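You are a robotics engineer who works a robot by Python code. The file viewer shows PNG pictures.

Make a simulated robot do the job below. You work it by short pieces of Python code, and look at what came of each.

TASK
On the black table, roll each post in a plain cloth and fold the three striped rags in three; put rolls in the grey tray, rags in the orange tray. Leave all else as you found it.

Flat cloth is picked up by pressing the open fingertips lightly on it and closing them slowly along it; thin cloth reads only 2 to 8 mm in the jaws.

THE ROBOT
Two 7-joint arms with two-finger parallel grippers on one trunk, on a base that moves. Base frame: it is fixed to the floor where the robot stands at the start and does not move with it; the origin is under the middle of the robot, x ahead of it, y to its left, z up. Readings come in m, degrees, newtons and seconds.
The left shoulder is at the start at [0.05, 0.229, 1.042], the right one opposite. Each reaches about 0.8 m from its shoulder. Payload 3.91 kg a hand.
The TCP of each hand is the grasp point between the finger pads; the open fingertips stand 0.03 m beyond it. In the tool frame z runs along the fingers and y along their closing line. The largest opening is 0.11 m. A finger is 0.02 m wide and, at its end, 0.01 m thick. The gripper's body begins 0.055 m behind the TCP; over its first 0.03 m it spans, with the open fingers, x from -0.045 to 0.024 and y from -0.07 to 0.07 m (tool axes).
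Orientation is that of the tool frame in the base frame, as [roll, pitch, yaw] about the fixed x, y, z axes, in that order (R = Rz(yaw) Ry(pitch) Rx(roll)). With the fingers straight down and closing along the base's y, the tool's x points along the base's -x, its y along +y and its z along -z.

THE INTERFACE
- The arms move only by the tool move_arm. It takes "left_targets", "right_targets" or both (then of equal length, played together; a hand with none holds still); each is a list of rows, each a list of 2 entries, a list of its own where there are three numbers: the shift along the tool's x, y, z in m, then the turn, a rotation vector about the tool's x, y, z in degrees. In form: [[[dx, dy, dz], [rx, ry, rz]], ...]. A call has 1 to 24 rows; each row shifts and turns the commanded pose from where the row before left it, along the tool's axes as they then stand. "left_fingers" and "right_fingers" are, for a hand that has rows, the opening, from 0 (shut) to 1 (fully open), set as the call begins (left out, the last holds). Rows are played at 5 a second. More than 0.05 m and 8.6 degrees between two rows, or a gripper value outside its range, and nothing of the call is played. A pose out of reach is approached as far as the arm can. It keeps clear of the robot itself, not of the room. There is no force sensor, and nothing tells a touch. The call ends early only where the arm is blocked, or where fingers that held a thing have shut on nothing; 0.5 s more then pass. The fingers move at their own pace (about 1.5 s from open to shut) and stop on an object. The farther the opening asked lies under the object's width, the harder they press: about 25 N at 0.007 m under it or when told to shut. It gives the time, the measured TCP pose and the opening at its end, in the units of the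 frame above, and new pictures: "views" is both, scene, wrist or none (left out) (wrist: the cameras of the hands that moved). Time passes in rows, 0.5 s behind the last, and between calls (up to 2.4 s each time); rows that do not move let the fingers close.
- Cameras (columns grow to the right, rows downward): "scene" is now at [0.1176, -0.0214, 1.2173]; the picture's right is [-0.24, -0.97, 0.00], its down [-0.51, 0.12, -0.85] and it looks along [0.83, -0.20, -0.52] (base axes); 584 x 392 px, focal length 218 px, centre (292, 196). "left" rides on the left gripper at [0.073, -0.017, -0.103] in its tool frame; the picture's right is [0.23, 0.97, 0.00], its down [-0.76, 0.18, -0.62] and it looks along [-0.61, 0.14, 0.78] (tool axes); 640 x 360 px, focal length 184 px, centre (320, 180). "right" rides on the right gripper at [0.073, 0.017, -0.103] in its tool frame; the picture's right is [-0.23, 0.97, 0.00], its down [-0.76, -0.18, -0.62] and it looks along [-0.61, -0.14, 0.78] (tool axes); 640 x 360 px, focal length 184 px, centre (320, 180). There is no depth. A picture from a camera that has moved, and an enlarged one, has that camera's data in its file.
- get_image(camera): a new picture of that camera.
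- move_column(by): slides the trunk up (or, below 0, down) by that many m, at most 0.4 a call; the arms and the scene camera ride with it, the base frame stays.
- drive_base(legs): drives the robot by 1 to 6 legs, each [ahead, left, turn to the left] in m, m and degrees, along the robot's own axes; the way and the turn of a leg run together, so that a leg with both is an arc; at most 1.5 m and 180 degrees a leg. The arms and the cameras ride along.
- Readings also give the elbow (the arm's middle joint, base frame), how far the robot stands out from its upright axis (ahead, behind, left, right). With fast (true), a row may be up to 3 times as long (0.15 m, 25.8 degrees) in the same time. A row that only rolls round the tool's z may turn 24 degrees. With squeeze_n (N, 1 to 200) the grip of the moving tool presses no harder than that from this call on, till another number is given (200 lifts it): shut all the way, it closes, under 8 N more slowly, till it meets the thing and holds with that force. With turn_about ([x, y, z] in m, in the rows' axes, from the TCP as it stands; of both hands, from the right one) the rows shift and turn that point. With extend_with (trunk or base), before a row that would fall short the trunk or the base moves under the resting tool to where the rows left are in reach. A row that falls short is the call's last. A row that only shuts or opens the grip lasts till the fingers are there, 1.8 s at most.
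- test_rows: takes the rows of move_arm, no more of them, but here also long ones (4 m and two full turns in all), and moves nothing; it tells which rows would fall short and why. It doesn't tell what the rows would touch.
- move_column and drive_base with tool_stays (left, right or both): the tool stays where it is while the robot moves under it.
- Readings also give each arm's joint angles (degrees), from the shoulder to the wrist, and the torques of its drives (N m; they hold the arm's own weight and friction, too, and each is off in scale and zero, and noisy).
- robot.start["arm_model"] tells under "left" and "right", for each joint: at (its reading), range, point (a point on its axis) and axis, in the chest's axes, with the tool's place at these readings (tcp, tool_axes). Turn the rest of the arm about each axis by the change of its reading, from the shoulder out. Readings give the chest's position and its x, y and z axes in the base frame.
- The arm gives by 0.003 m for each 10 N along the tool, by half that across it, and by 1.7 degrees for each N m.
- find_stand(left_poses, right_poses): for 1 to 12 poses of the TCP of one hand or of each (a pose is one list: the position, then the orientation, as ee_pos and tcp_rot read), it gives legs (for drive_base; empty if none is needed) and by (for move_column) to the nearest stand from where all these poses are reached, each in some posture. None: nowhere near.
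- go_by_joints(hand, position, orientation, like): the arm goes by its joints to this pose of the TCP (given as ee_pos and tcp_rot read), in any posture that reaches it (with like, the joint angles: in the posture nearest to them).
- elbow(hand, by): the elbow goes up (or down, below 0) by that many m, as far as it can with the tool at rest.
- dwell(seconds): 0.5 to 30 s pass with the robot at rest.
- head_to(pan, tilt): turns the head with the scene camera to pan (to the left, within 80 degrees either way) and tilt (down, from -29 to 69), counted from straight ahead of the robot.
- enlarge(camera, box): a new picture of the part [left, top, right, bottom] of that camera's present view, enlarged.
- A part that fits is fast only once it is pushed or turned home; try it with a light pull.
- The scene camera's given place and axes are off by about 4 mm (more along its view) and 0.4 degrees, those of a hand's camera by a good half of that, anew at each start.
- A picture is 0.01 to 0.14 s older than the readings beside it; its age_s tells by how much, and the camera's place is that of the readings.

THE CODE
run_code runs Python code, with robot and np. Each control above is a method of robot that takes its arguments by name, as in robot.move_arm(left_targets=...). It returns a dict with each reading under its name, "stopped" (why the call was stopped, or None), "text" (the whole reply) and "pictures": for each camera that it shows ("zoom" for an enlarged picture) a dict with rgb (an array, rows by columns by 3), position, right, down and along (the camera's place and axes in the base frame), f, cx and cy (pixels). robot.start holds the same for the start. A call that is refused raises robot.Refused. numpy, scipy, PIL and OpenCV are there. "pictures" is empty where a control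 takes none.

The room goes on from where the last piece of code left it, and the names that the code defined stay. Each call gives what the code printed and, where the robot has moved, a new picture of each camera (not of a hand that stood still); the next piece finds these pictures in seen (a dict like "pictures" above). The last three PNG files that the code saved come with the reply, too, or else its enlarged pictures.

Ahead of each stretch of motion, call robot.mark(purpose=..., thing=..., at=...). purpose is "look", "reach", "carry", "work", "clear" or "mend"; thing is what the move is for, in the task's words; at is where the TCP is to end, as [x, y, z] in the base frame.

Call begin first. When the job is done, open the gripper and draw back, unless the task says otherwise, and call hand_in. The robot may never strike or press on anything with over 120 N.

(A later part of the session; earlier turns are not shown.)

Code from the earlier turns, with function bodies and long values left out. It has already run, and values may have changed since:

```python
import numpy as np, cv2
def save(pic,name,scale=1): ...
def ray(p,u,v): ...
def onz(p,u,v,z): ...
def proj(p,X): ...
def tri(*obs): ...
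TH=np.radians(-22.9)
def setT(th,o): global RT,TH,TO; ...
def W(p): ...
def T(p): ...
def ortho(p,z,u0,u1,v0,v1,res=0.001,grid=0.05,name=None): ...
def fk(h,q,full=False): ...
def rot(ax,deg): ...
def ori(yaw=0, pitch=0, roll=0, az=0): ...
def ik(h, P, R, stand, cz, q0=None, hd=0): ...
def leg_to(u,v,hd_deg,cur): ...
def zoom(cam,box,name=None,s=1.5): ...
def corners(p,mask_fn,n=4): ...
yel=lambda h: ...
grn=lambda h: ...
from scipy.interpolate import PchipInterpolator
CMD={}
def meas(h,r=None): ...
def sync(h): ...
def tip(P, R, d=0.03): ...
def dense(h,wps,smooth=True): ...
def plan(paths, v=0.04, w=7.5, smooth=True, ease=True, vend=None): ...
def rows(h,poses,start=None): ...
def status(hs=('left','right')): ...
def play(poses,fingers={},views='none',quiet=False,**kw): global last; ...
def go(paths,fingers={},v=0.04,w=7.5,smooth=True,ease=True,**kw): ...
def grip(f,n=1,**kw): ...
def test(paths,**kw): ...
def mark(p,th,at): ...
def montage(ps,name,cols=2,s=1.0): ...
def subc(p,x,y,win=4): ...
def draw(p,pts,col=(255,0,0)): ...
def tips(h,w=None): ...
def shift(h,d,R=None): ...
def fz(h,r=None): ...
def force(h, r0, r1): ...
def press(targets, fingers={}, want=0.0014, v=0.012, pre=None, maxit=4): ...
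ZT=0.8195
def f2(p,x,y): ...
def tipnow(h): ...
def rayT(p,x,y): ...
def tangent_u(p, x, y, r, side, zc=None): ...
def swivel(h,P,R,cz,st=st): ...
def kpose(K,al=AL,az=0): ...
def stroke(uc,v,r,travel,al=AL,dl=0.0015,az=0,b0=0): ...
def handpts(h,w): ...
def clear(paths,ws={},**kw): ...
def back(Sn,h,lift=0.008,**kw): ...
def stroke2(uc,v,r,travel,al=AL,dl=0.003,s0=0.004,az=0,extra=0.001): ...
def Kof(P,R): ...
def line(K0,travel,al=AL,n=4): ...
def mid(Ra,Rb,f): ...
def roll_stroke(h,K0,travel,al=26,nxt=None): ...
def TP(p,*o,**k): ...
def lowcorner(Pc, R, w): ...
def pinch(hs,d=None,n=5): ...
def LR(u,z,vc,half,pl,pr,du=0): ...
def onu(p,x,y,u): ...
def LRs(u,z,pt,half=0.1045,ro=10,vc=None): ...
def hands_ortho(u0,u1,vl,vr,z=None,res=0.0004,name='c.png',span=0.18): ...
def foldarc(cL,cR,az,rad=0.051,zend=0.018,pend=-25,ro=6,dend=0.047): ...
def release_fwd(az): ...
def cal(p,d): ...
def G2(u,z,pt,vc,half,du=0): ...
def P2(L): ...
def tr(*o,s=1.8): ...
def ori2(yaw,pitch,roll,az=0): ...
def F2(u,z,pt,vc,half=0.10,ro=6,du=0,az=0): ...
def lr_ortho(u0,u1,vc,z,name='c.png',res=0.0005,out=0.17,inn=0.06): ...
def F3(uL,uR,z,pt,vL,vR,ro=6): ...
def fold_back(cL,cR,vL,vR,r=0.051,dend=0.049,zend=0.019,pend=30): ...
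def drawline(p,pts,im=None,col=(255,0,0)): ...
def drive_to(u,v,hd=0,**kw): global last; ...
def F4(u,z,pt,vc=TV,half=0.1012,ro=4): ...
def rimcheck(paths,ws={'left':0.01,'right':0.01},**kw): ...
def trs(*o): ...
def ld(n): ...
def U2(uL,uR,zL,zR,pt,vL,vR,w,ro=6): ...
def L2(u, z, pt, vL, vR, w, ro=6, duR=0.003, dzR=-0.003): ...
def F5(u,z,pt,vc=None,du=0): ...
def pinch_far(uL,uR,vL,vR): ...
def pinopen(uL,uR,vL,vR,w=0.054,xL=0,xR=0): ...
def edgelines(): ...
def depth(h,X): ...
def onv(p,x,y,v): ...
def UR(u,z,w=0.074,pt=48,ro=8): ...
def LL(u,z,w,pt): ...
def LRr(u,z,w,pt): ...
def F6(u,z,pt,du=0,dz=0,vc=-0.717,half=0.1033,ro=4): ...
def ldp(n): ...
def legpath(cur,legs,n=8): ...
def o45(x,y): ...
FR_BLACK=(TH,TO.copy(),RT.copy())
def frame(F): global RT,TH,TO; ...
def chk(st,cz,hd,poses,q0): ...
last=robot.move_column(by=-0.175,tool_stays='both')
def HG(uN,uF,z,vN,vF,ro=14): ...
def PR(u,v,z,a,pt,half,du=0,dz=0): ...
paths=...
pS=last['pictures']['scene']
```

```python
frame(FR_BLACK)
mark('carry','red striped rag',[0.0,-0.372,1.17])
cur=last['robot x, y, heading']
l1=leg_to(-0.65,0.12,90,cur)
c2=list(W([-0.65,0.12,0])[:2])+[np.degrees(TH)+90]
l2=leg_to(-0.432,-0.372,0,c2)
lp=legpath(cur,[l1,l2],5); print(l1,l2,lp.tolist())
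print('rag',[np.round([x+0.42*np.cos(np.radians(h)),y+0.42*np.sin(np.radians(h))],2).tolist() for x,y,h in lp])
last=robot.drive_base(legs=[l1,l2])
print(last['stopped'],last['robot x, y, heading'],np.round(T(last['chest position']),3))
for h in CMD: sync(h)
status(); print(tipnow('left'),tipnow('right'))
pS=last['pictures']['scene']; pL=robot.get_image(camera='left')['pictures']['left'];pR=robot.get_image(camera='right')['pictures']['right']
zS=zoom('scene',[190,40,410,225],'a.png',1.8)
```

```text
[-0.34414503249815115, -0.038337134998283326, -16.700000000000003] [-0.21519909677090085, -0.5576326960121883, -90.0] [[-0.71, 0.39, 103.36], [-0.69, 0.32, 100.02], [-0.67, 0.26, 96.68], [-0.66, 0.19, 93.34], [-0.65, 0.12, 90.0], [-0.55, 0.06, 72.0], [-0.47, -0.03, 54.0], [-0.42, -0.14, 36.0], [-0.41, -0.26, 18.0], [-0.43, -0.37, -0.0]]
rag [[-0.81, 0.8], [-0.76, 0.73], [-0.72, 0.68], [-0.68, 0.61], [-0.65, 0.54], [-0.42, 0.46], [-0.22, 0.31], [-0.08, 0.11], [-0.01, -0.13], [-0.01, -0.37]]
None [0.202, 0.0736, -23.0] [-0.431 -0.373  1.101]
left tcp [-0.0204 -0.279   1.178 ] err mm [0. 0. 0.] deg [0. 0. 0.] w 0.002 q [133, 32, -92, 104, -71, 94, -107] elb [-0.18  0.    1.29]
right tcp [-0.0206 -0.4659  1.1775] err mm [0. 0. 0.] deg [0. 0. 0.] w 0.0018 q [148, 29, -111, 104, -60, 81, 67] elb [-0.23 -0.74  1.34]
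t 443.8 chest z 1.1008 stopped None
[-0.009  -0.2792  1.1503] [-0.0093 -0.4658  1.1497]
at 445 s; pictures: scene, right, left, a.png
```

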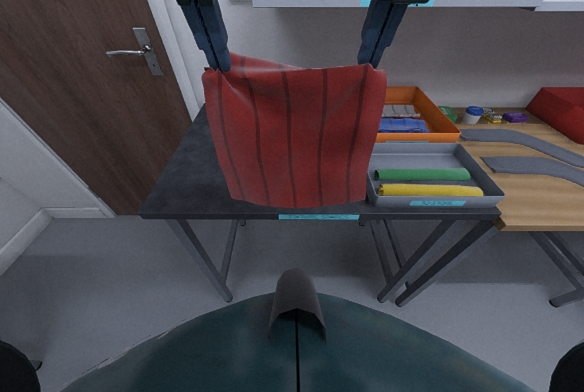

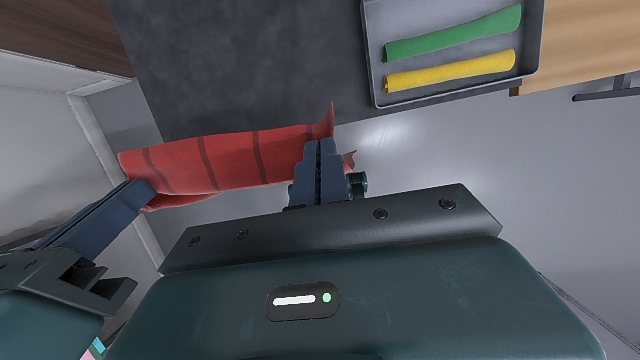

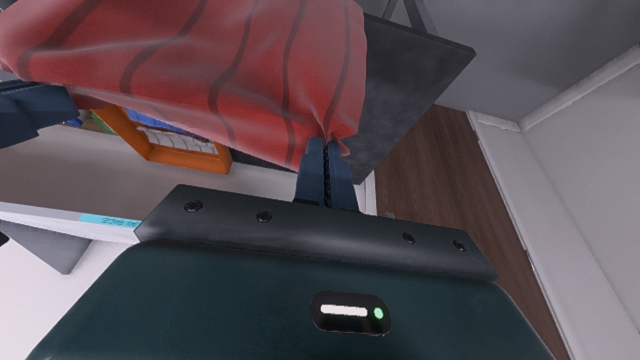

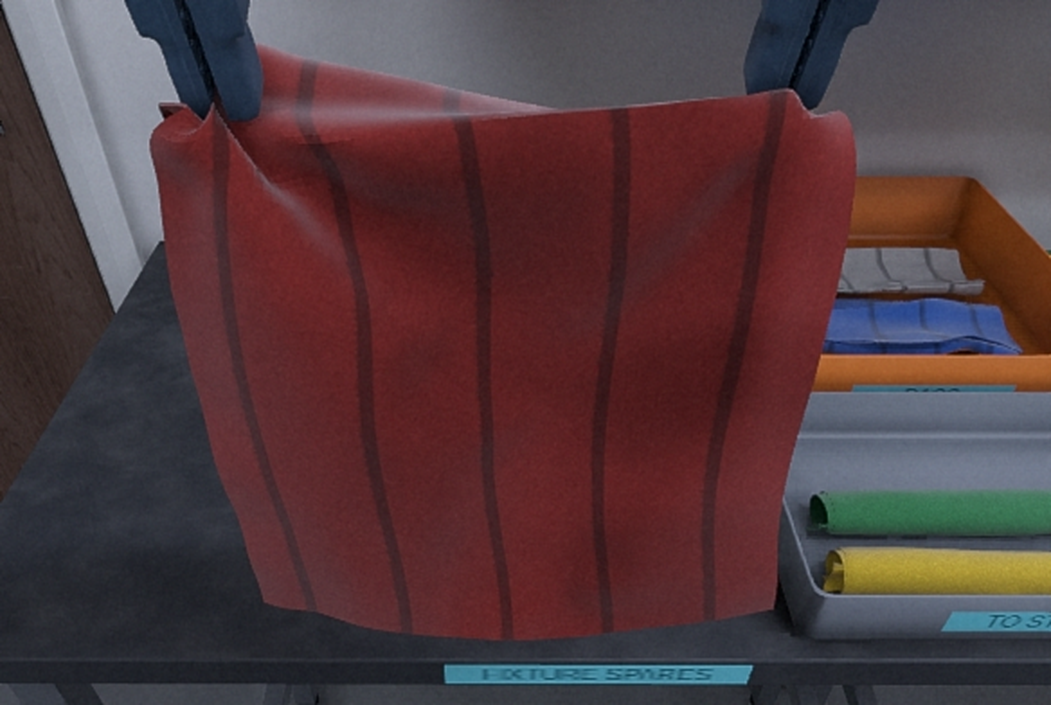

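```python
zl=zoom('left',[180,0,420,200],'l.png',1.5);zr=zoom('right',[110,85,380,220],'r.png',1.5)
```

```text
at 445 s; pictures: l.png, r.png
```

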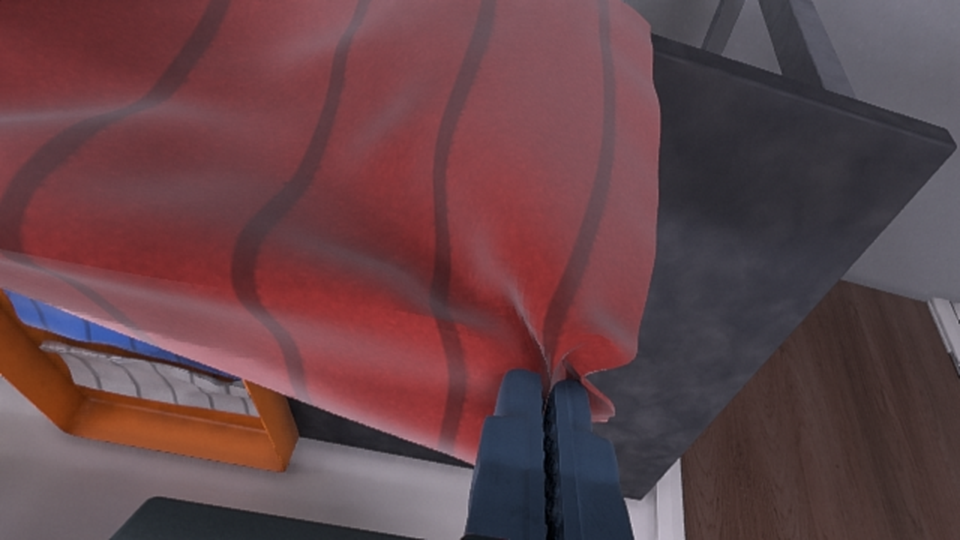

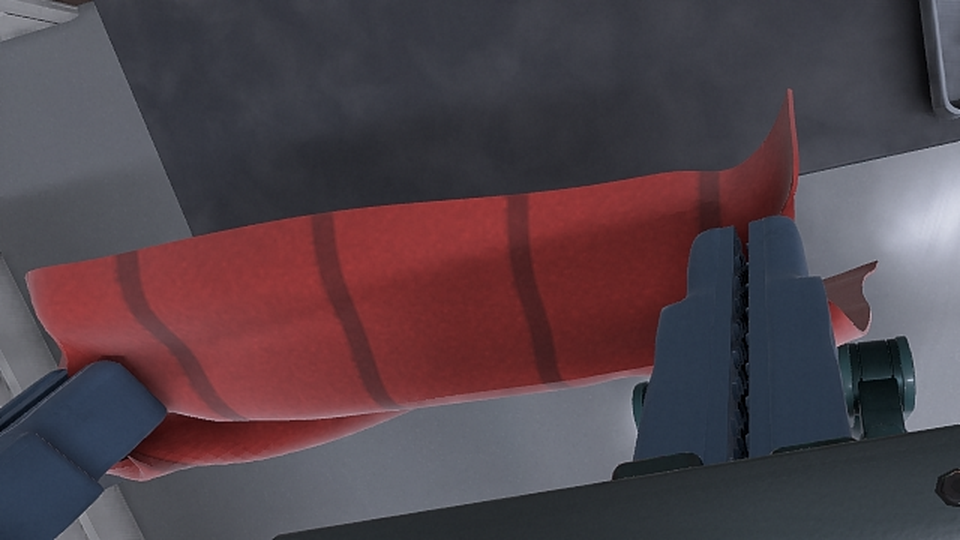

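```python
status()
pS=robot.get_image(camera='scene')['pictures']['scene']
pL=robot.get_image(camera='left')['pictures']['left']
pR=robot.get_image(camera='right')['pictures']['right']
from PIL import Image
Image.fromarray(pS['rgb']).resize((1168,784)).save('s.png')
Image.fromarray(pL['rgb']).resize((1280,720)).save('l.png')
Image.fromarray(pR['rgb']).resize((1280,720)).save('r.png')
```

```text
left tcp [-0.0204 -0.279   1.178 ] err mm [0. 0. 0.] deg [0. 0. 0.] w 0.002 q [133, 32, -92, 104, -71, 94, -107] elb [-0.18  0.    1.29]
right tcp [-0.0206 -0.4659  1.1775] err mm [0. 0. 0.] deg [0. 0. 0.] w 0.0018 q [148, 29, -111, 104, -60, 81, 67] elb [-0.23 -0.74  1.34]
t 443.8 chest z 1.1008 stopped None
at 445 s; pictures: s.png, l.png, r.png
```

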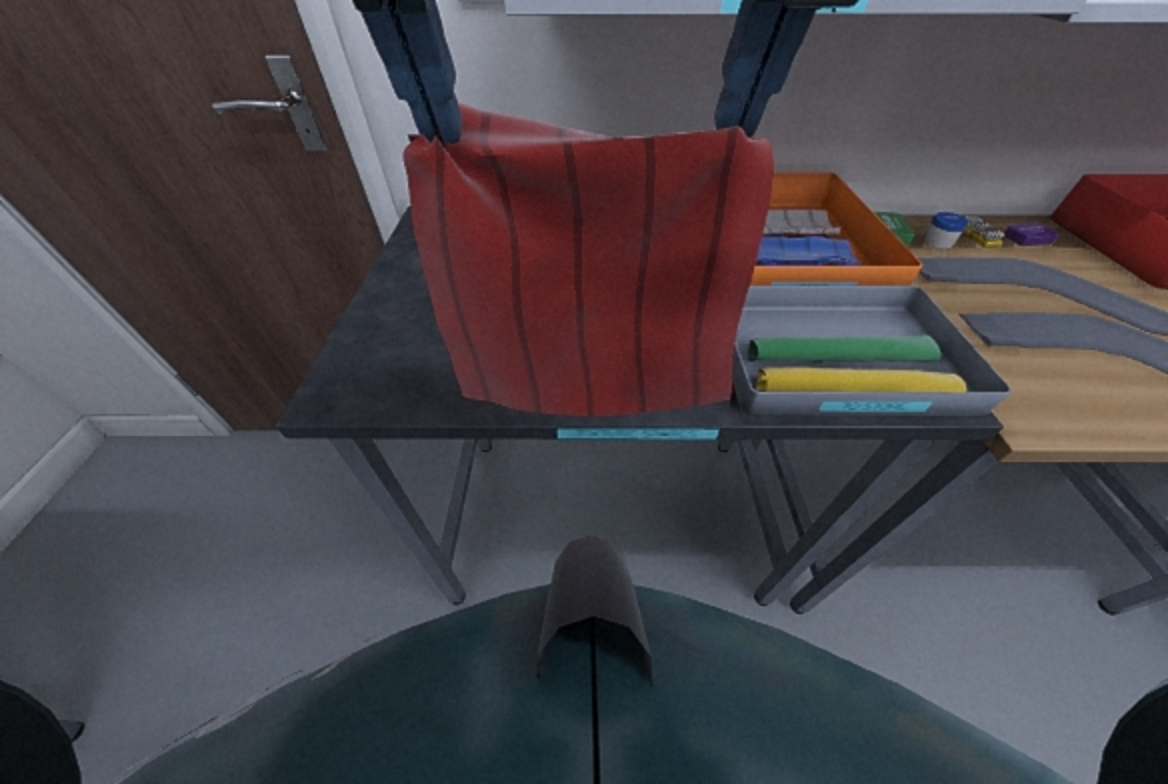

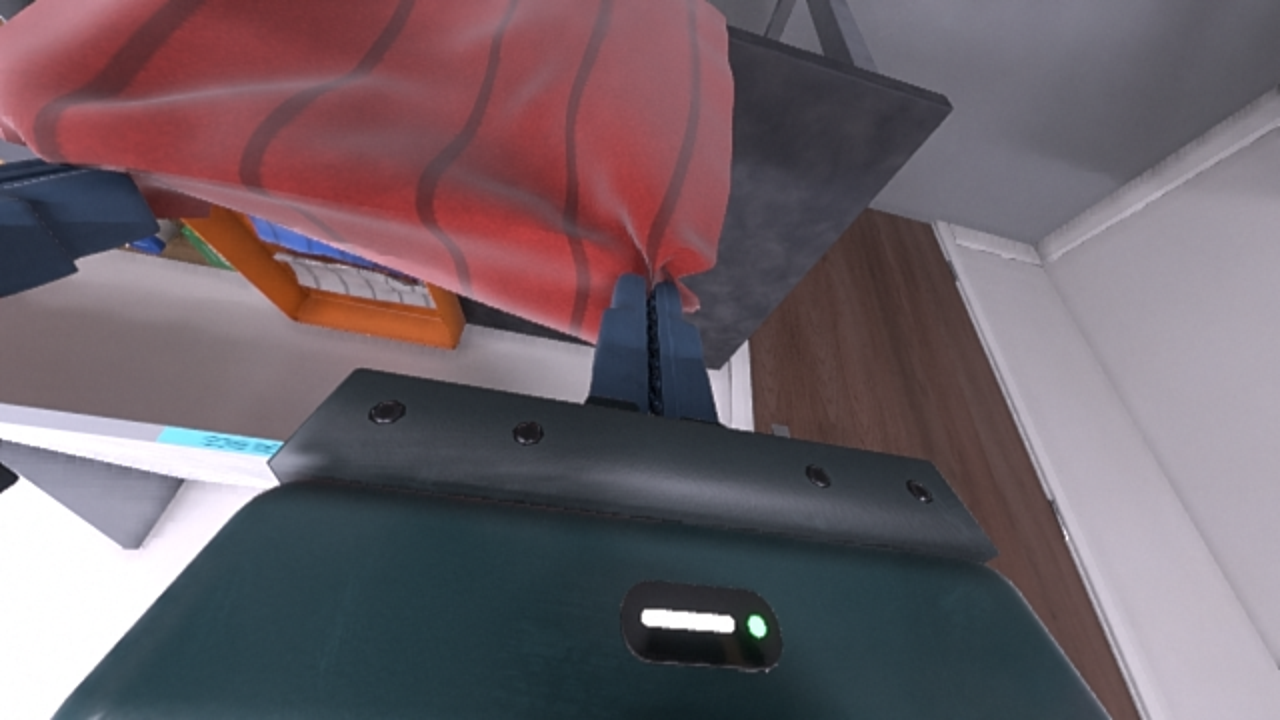

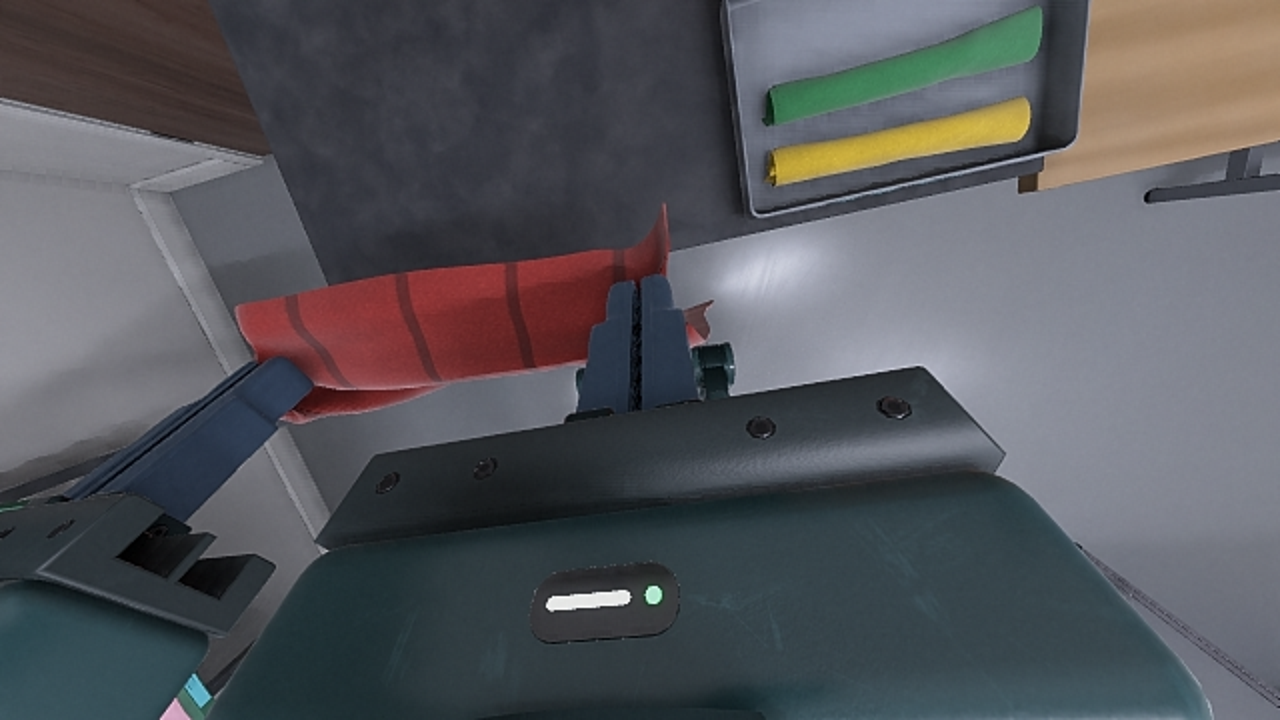

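```python
print(trs((zr,877,262,1.5),(zS,775,608,1.8)))
print(trs((zl,650,28,1.5),(zS,263,602,1.8)))
print('BR',trs((pR,712,302,2),(pS,731,399,2)))
print('BL',trs((pL,727,22,2),(pS,463,395,2)))
print('flap L',trs((pR,236,308,2),(pS,461,104,2)))
print('flap R',trs((pR,665,205,2),(pL,208,214,2)))
print(T(pS['position']))
```

```text
(array([-0.0482, -0.5106,  0.9374]), [0.0023, 0.0023])
(array([-0.0341, -0.2492,  0.9248]), [0.0019, 0.0019])
BR (array([-0.0494, -0.5096,  0.9386]), [0.0028, 0.0028])
BL (array([-0.0334, -0.2489,  0.9247]), [0.0027, 0.0027])
flap L (array([ 0.0237, -0.2902,  1.1588]), [0.0029, 0.0029])
flap R (array([ 0.0283, -0.4807,  1.1204]), [0.0015, 0.0015])
[-0.3218 -0.3726  1.2509]
at 445 s; pictures: none, as the robot has not moved
```

```python
vc=-0.3725; hf=0.0935
path=P2([PR(0.12,vc,1.125,0,28,hf,-0.002,0.002),PR(0.226,vc,1.068,0,34,hf,-0.004,0.004),PR(0.218,vc,1.030,0,34,hf,-0.004,0.004),PR(0.165,vc,0.982,0,33,hf,-0.002,0.003),PR(0.092,vc,0.922,0,30,hf,0,0.002)])
vv=[0.035,0.03,0.016,0.02,0.02]
clear(path,v=vv); test(path,v=vv)
```

```text
left lowest tip 0.919 body 0.984 highest under shelf None max u 0.230
right lowest tip 0.915 body 0.971 highest under shelf None max u 0.242
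rows 20 hand gap 0.047
20 rows: every row is in reach
at 445 s; pictures: scene
```

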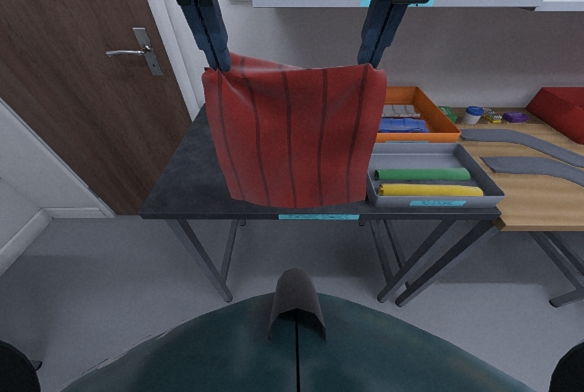

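```python
mark('carry','red striped rag',[0.077,-0.279,0.95])
vv=[0.032,0.022,0.013,0.018,0.02]
r=go(path,v=vv,views='both')
pL,pR,pS=[r['pictures'][k] for k in('left','right','scene')]
lr_ortho(0.0,0.28,-0.378,ZT+0.002)
zS=zoom('scene',[190,90,400,240],'zS.png',1.8)
```

```text
left tcp [ 0.0767 -0.2785  0.9494] err mm [-0.3  0.5 -0.6] deg [-0.2 -0.1 -0. ] w 0.002 q [110, 30, -111, 109, -108, 69, -96] elb [-0.12 -0.    1.19]
right tcp [ 0.0765 -0.4655  0.9465] err mm [-0.5  0.5  0.5] deg [ 0.  -0.2  0.2] w 0.0018 q [123, 23, -127, 109, -101, 55, 88] elb [-0.13 -0.71  1.25]
t 449.6 chest z 1.1005 stopped None
at 450 s; pictures: scene, right, left, c.png, zS.png
```

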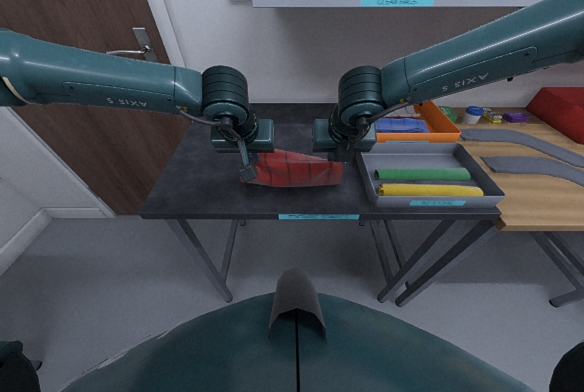

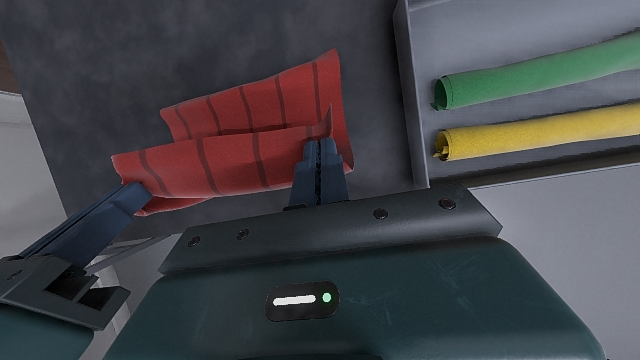

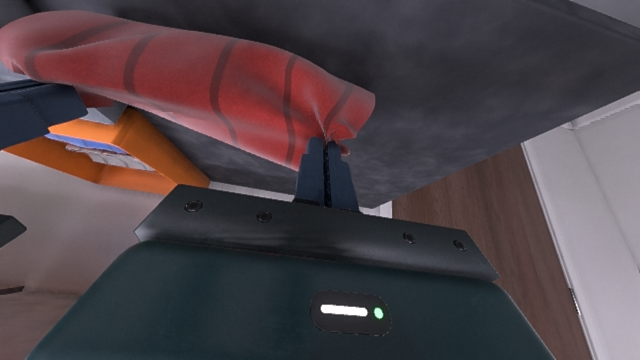

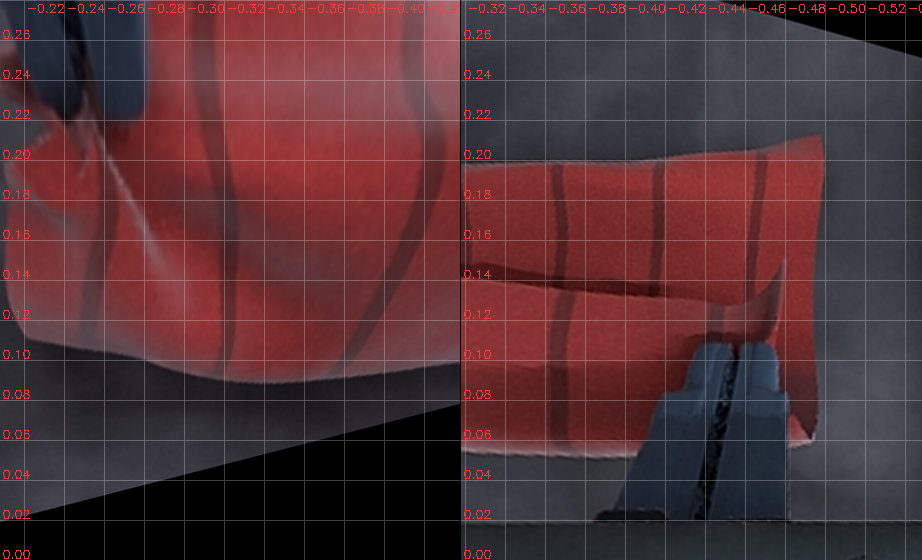

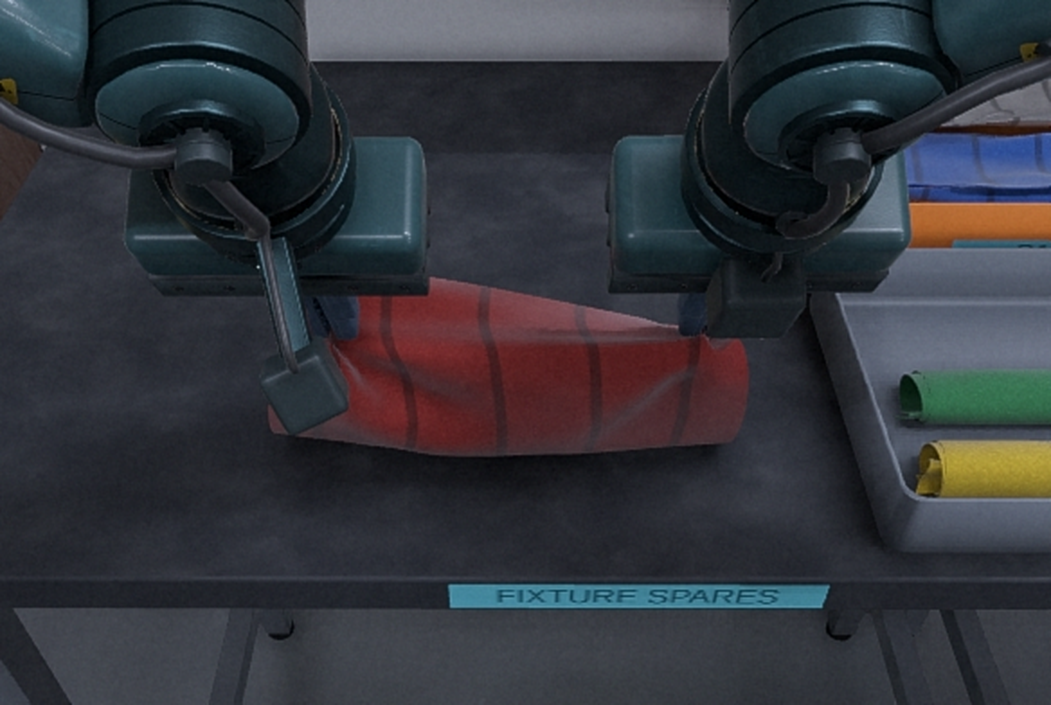

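```python
ortho(pR,ZT+0.002,0.02,0.28,-0.56,-0.20,res=0.0004,grid=0.02,name='c.png')
zr=zoom('right',[90,20,390,230],'zr.png',1.5)
zl=zoom('left',[0,0,400,225],'zl.png',1.8)
```

```text
at 450 s; pictures: c.png, zr.png, zl.png
```

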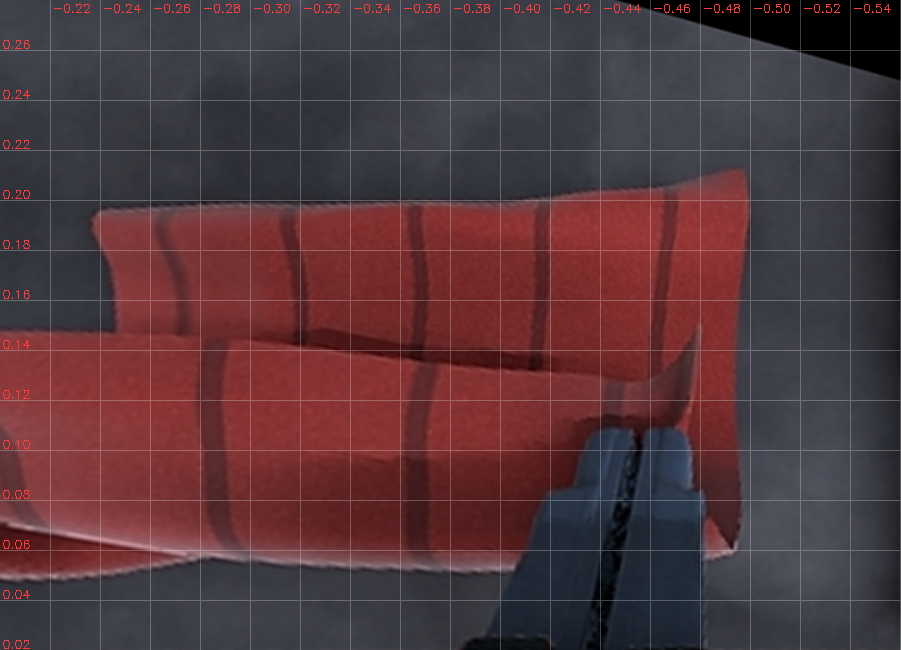

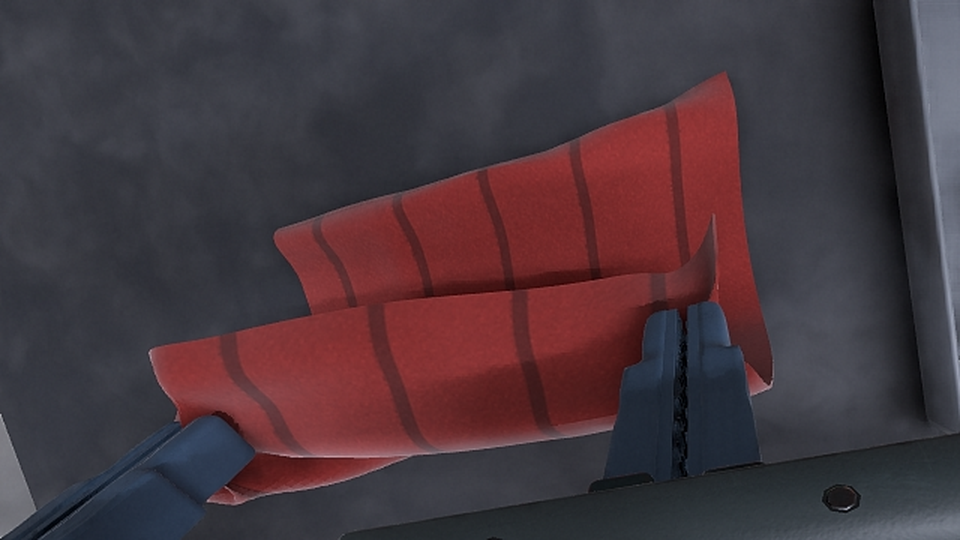

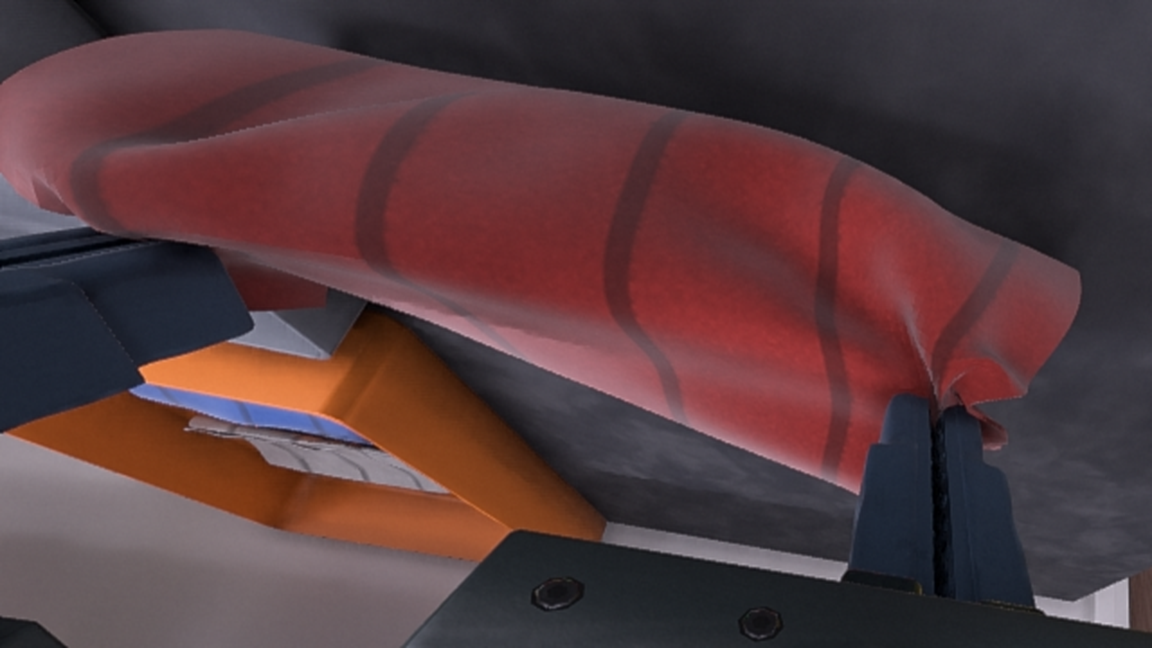

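```python
z1=zoom('right',[150,75,250,145],'z1.png',1.8)
z2=zoom('right',[245,35,355,115],'z2.png',1.8)
```

```text
at 450 s; pictures: z1.png, z2.png
```

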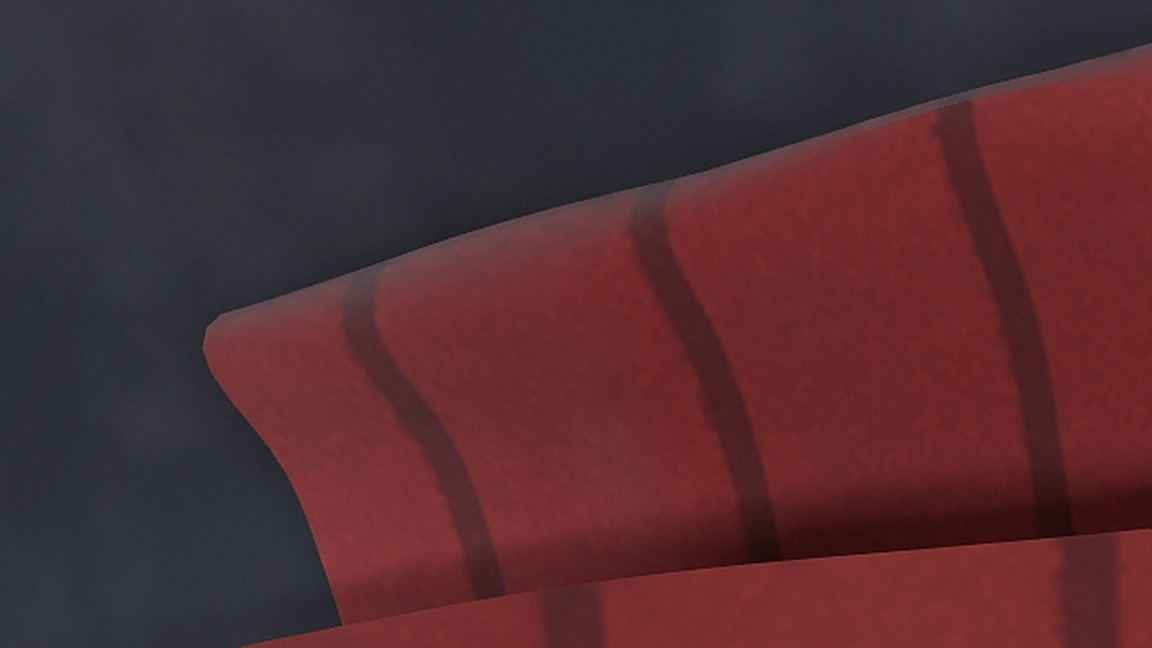

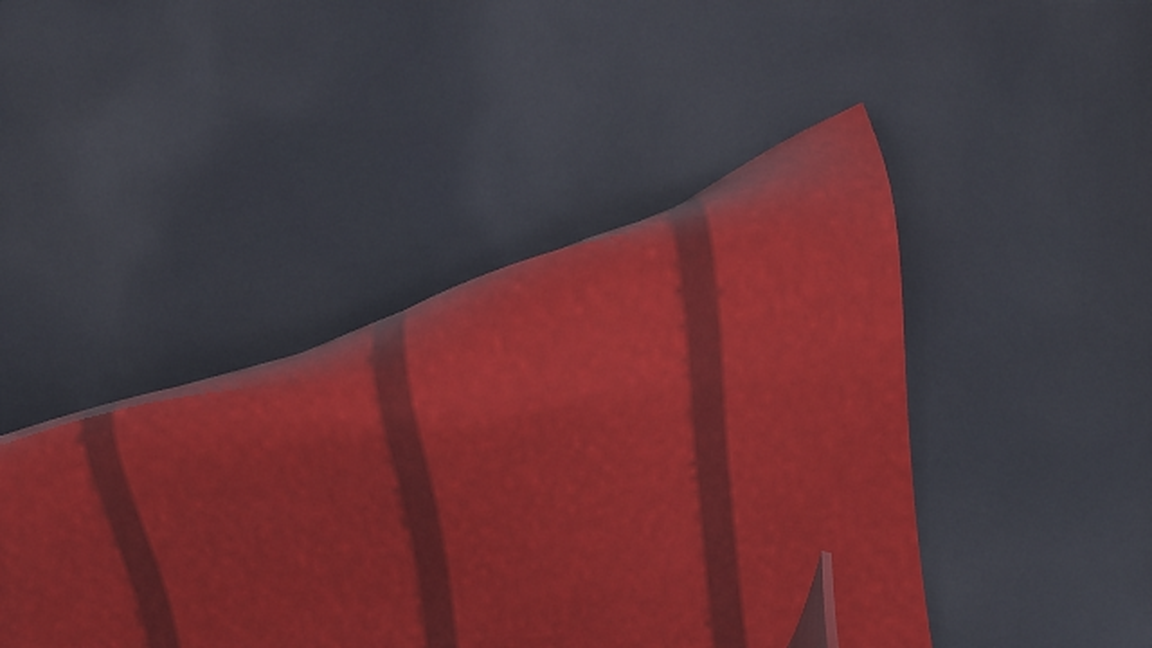

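```python
def curve3d(pa,A,sa,pb,B,sb,n=12):
    A=np.array(A,float)/sa; B=np.array(B,float)/sb
    t=np.r_[0,np.cumsum(np.linalg.norm(np.diff(A,axis=0),axis=1))]
    Ai=PchipInterpolator(t,A)(np.linspace(0,t[-1],n))
    tb=np.r_[0,np.cumsum(np.linalg.norm(np.diff(B,axis=0),axis=1))]
    Bi=PchipInterpolator(tb,B)(np.linspace(0,tb[-1],300))
    out=[]
    for x,y in Ai:
        o,d=ray(pa,x,y); s=np.linspace(0.08,0.36,600); X=o+s[:,None]*d/np.linalg.norm(d)
        px=proj(pb,X); D=np.linalg.norm(px[:,None]-Bi[None],axis=2).min(1)
        k=D.argmin(); out.append(np.r_[T(X[k]),D[k]])
    return np.array(out)
print('cams',np.round(T(pL['position']),3),np.round(T(pR['position']),3))
S={3:([(668,113),(635,180),(618,260),(625,320),(665,375),(680,420)],[(486,288),(486,325),(493,370),(503,420),(502,453)]),
   4:([(440,100),(395,140),(372,200),(372,255),(400,280)],[(580,308),(590,340),(596,400),(592,450)]),
   5:([(350,68),(250,95),(160,135),(95,160),(85,195),(110,228)],[(695,338),(690,390),(682,442)])}
for k,(A,B) in S.items():
    c=curve3d(zl,A,1.8,zS,B,1.8); print(k); print(np.round(c,3)); print('len',np.linalg.norm(np.diff(c[:,:3],axis=0),axis=1).sum())
print('E1 stripe3',trs((zr,520,290,1.5),(zS,486,288,1.8),(zl,680,420,1.8)))
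print('E1 stripe2',trs((zr,377,305,1.5),(zl,832,477,1.8)))
print('E1 stripe4',trs((zr,657,273,1.5),(zS,580,307,1.8)))
```

```text
cams [-0.039 -0.295  1.001] [ 0.088 -0.483  1.071]
3
[[ 0.077 -0.367  0.843  0.988]
 [ 0.078 -0.368  0.855  0.104]
 [ 0.078 -0.368  0.866  0.024]
 [ 0.079 -0.368  0.876  0.076]
 [ 0.078 -0.366  0.888  0.142]
 [ 0.078 -0.364  0.897  0.075]
 [ 0.082 -0.363  0.904  0.127]
 [ 0.086 -0.361  0.909  0.155]
 [ 0.094 -0.36   0.911  0.117]
 [ 0.11  -0.359  0.907  0.03 ]
 [ 0.125 -0.359  0.906  0.054]
 [ 0.14  -0.359  0.909  0.143]]
len 0.12378841665906319
4
[[ 0.075 -0.417  0.864  0.084]
 [ 0.073 -0.417  0.872  0.101]
 [ 0.072 -0.417  0.879  0.08 ]
 [ 0.072 -0.417  0.885  0.036]
 [ 0.072 -0.417  0.89   0.079]
 [ 0.072 -0.416  0.896  0.135]
 [ 0.074 -0.416  0.901  0.124]
 [ 0.075 -0.415  0.905  0.04 ]
 [ 0.077 -0.414  0.91   0.105]
 [ 0.079 -0.414  0.914  0.056]
 [ 0.082 -0.413  0.915  0.156]
 [ 0.087 -0.413  0.913  0.117]]
len 0.060114482383321496
5
[[ 0.101 -0.472  0.83   0.078]
 [ 0.095 -0.47   0.843  0.053]
 [ 0.091 -0.469  0.854  0.059]
 [ 0.087 -0.469  0.864  0.084]
 [ 0.084 -0.468  0.874  0.132]
 [ 0.082 -0.467  0.883  0.087]
 [ 0.079 -0.466  0.892  0.158]
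 [ 0.076 -0.465  0.9    0.097]
 [ 0.074 -0.464  0.907  0.09 ]
 [ 0.074 -0.464  0.913  0.121]
 [ 0.077 -0.464  0.919  0.125]
 [ 0.082 -0.465  0.92   0.121]]
len 0.09952273179010909
E1 stripe3 (array([ 0.1368, -0.3729,  0.8999]), [0.0334, 0.0175, 0.0161])
E1 stripe2 (array([ 0.138 , -0.3201,  0.9011]), [0.0246, 0.0246])
E1 stripe4 (array([ 0.1215, -0.4335,  0.9028]), [0.0247, 0.0247])
at 450 s; pictures: none, as the robot has not moved
```

```python
mark('work','red striped rag',[-0.012,-0.279,0.91])
path=P2([PR(0.045,vc,0.897,0,31,hf,0,0.001),PR(0.004,vc,0.884,0,32,hf,0,0.0)])
test(path,v=0.014)
r=go(path,v=0.014,views='both')
pL,pR,pS=[r['pictures'][k] for k in('left','right','scene')]
ortho(pR,ZT+0.002,0.0,0.26,-0.56,-0.20,res=0.0004,grid=0.02,name='c.png')
zS=zoom('scene',[210,120,380,240],'zS.png',1.8)
```

```text
9 rows: every row is in reach
left tcp [-0.0123 -0.2791  0.9098] err mm [-0.4 -0.1  0.4] deg [-0.3  0.2  0. ] w 0.002 q [108, 31, -115, 128, -120, 73, -76] elb [-0.12  0.    1.18]
right tcp [-0.0114 -0.4653  0.9102] err mm [0.5 0.7 0.8] deg [ 0.2  0.3 -0.1] w 0.0018 q [120, 25, -126, 128, -116, 63, 110] elb [-0.13 -0.72  1.23]
t 452.0 chest z 1.1006 stopped None
at 452 s; pictures: scene, right, left, c.png, zS.png
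```

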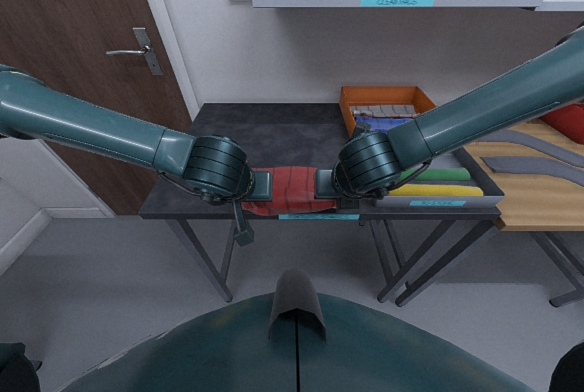

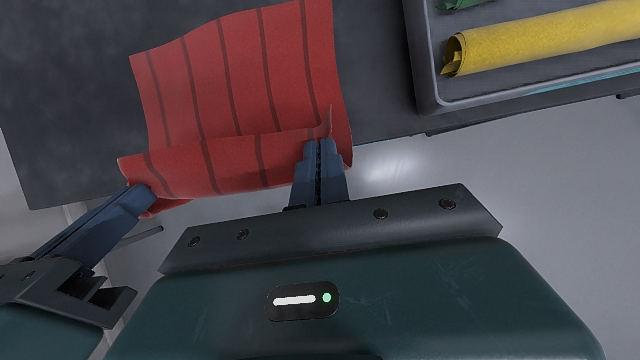

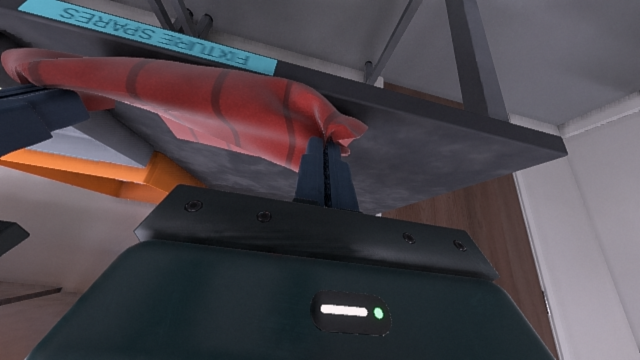

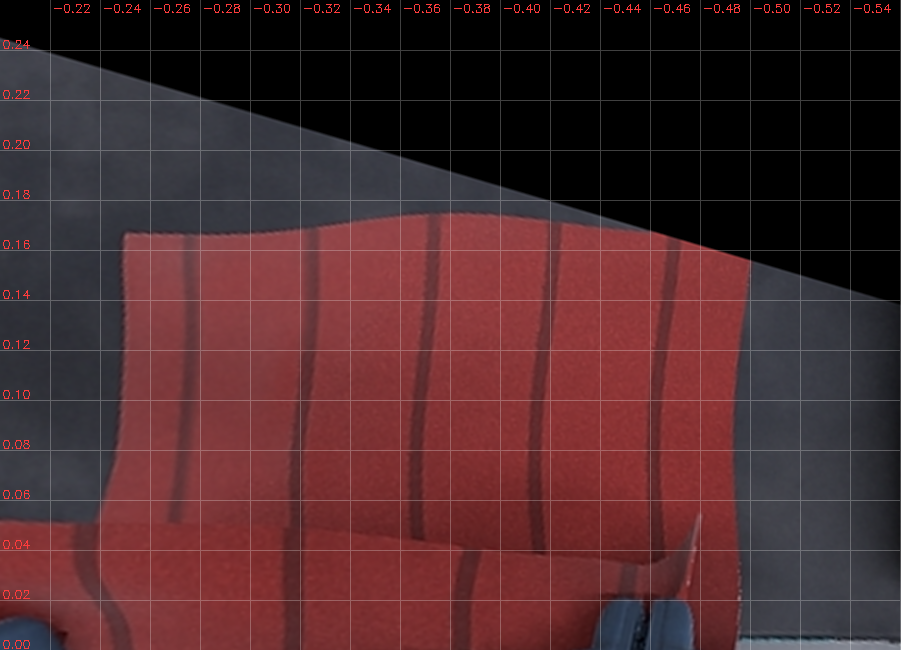

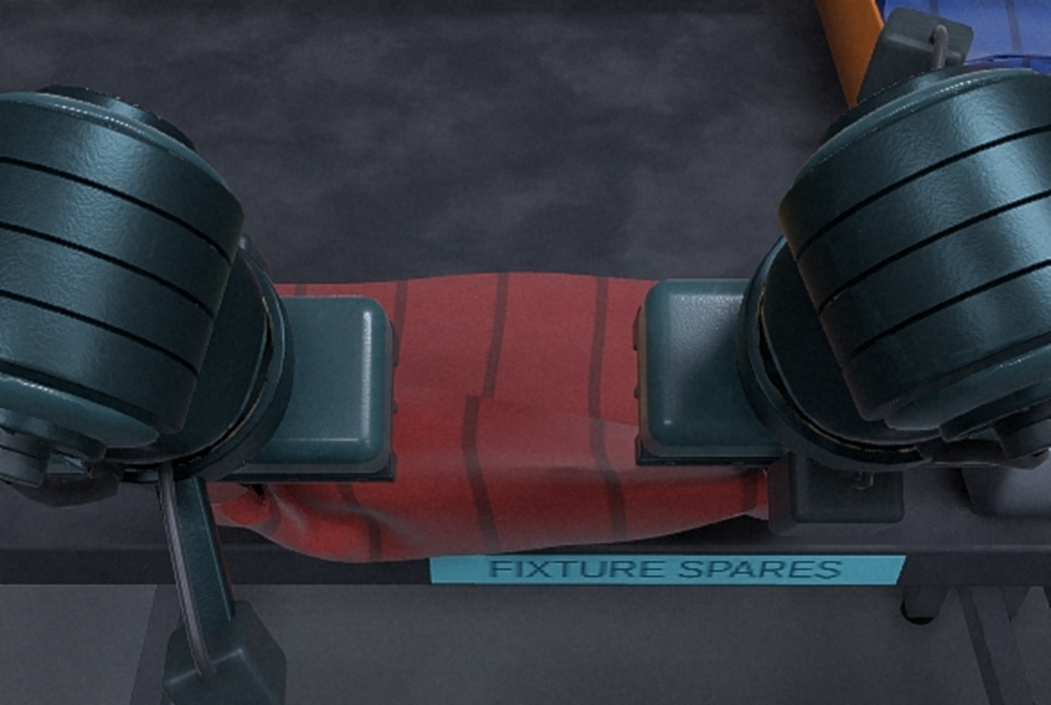

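```python
zl=zoom('left',[0,0,400,225],'zl.png',1.8)
zr=zoom('right',[90,0,400,230],'zr.png',1.5)
zS=zoom('scene',[235,155,350,230],'zS.png',1.8)
```

```text
at 452 s; pictures: zl.png, zr.png, zS.png
```

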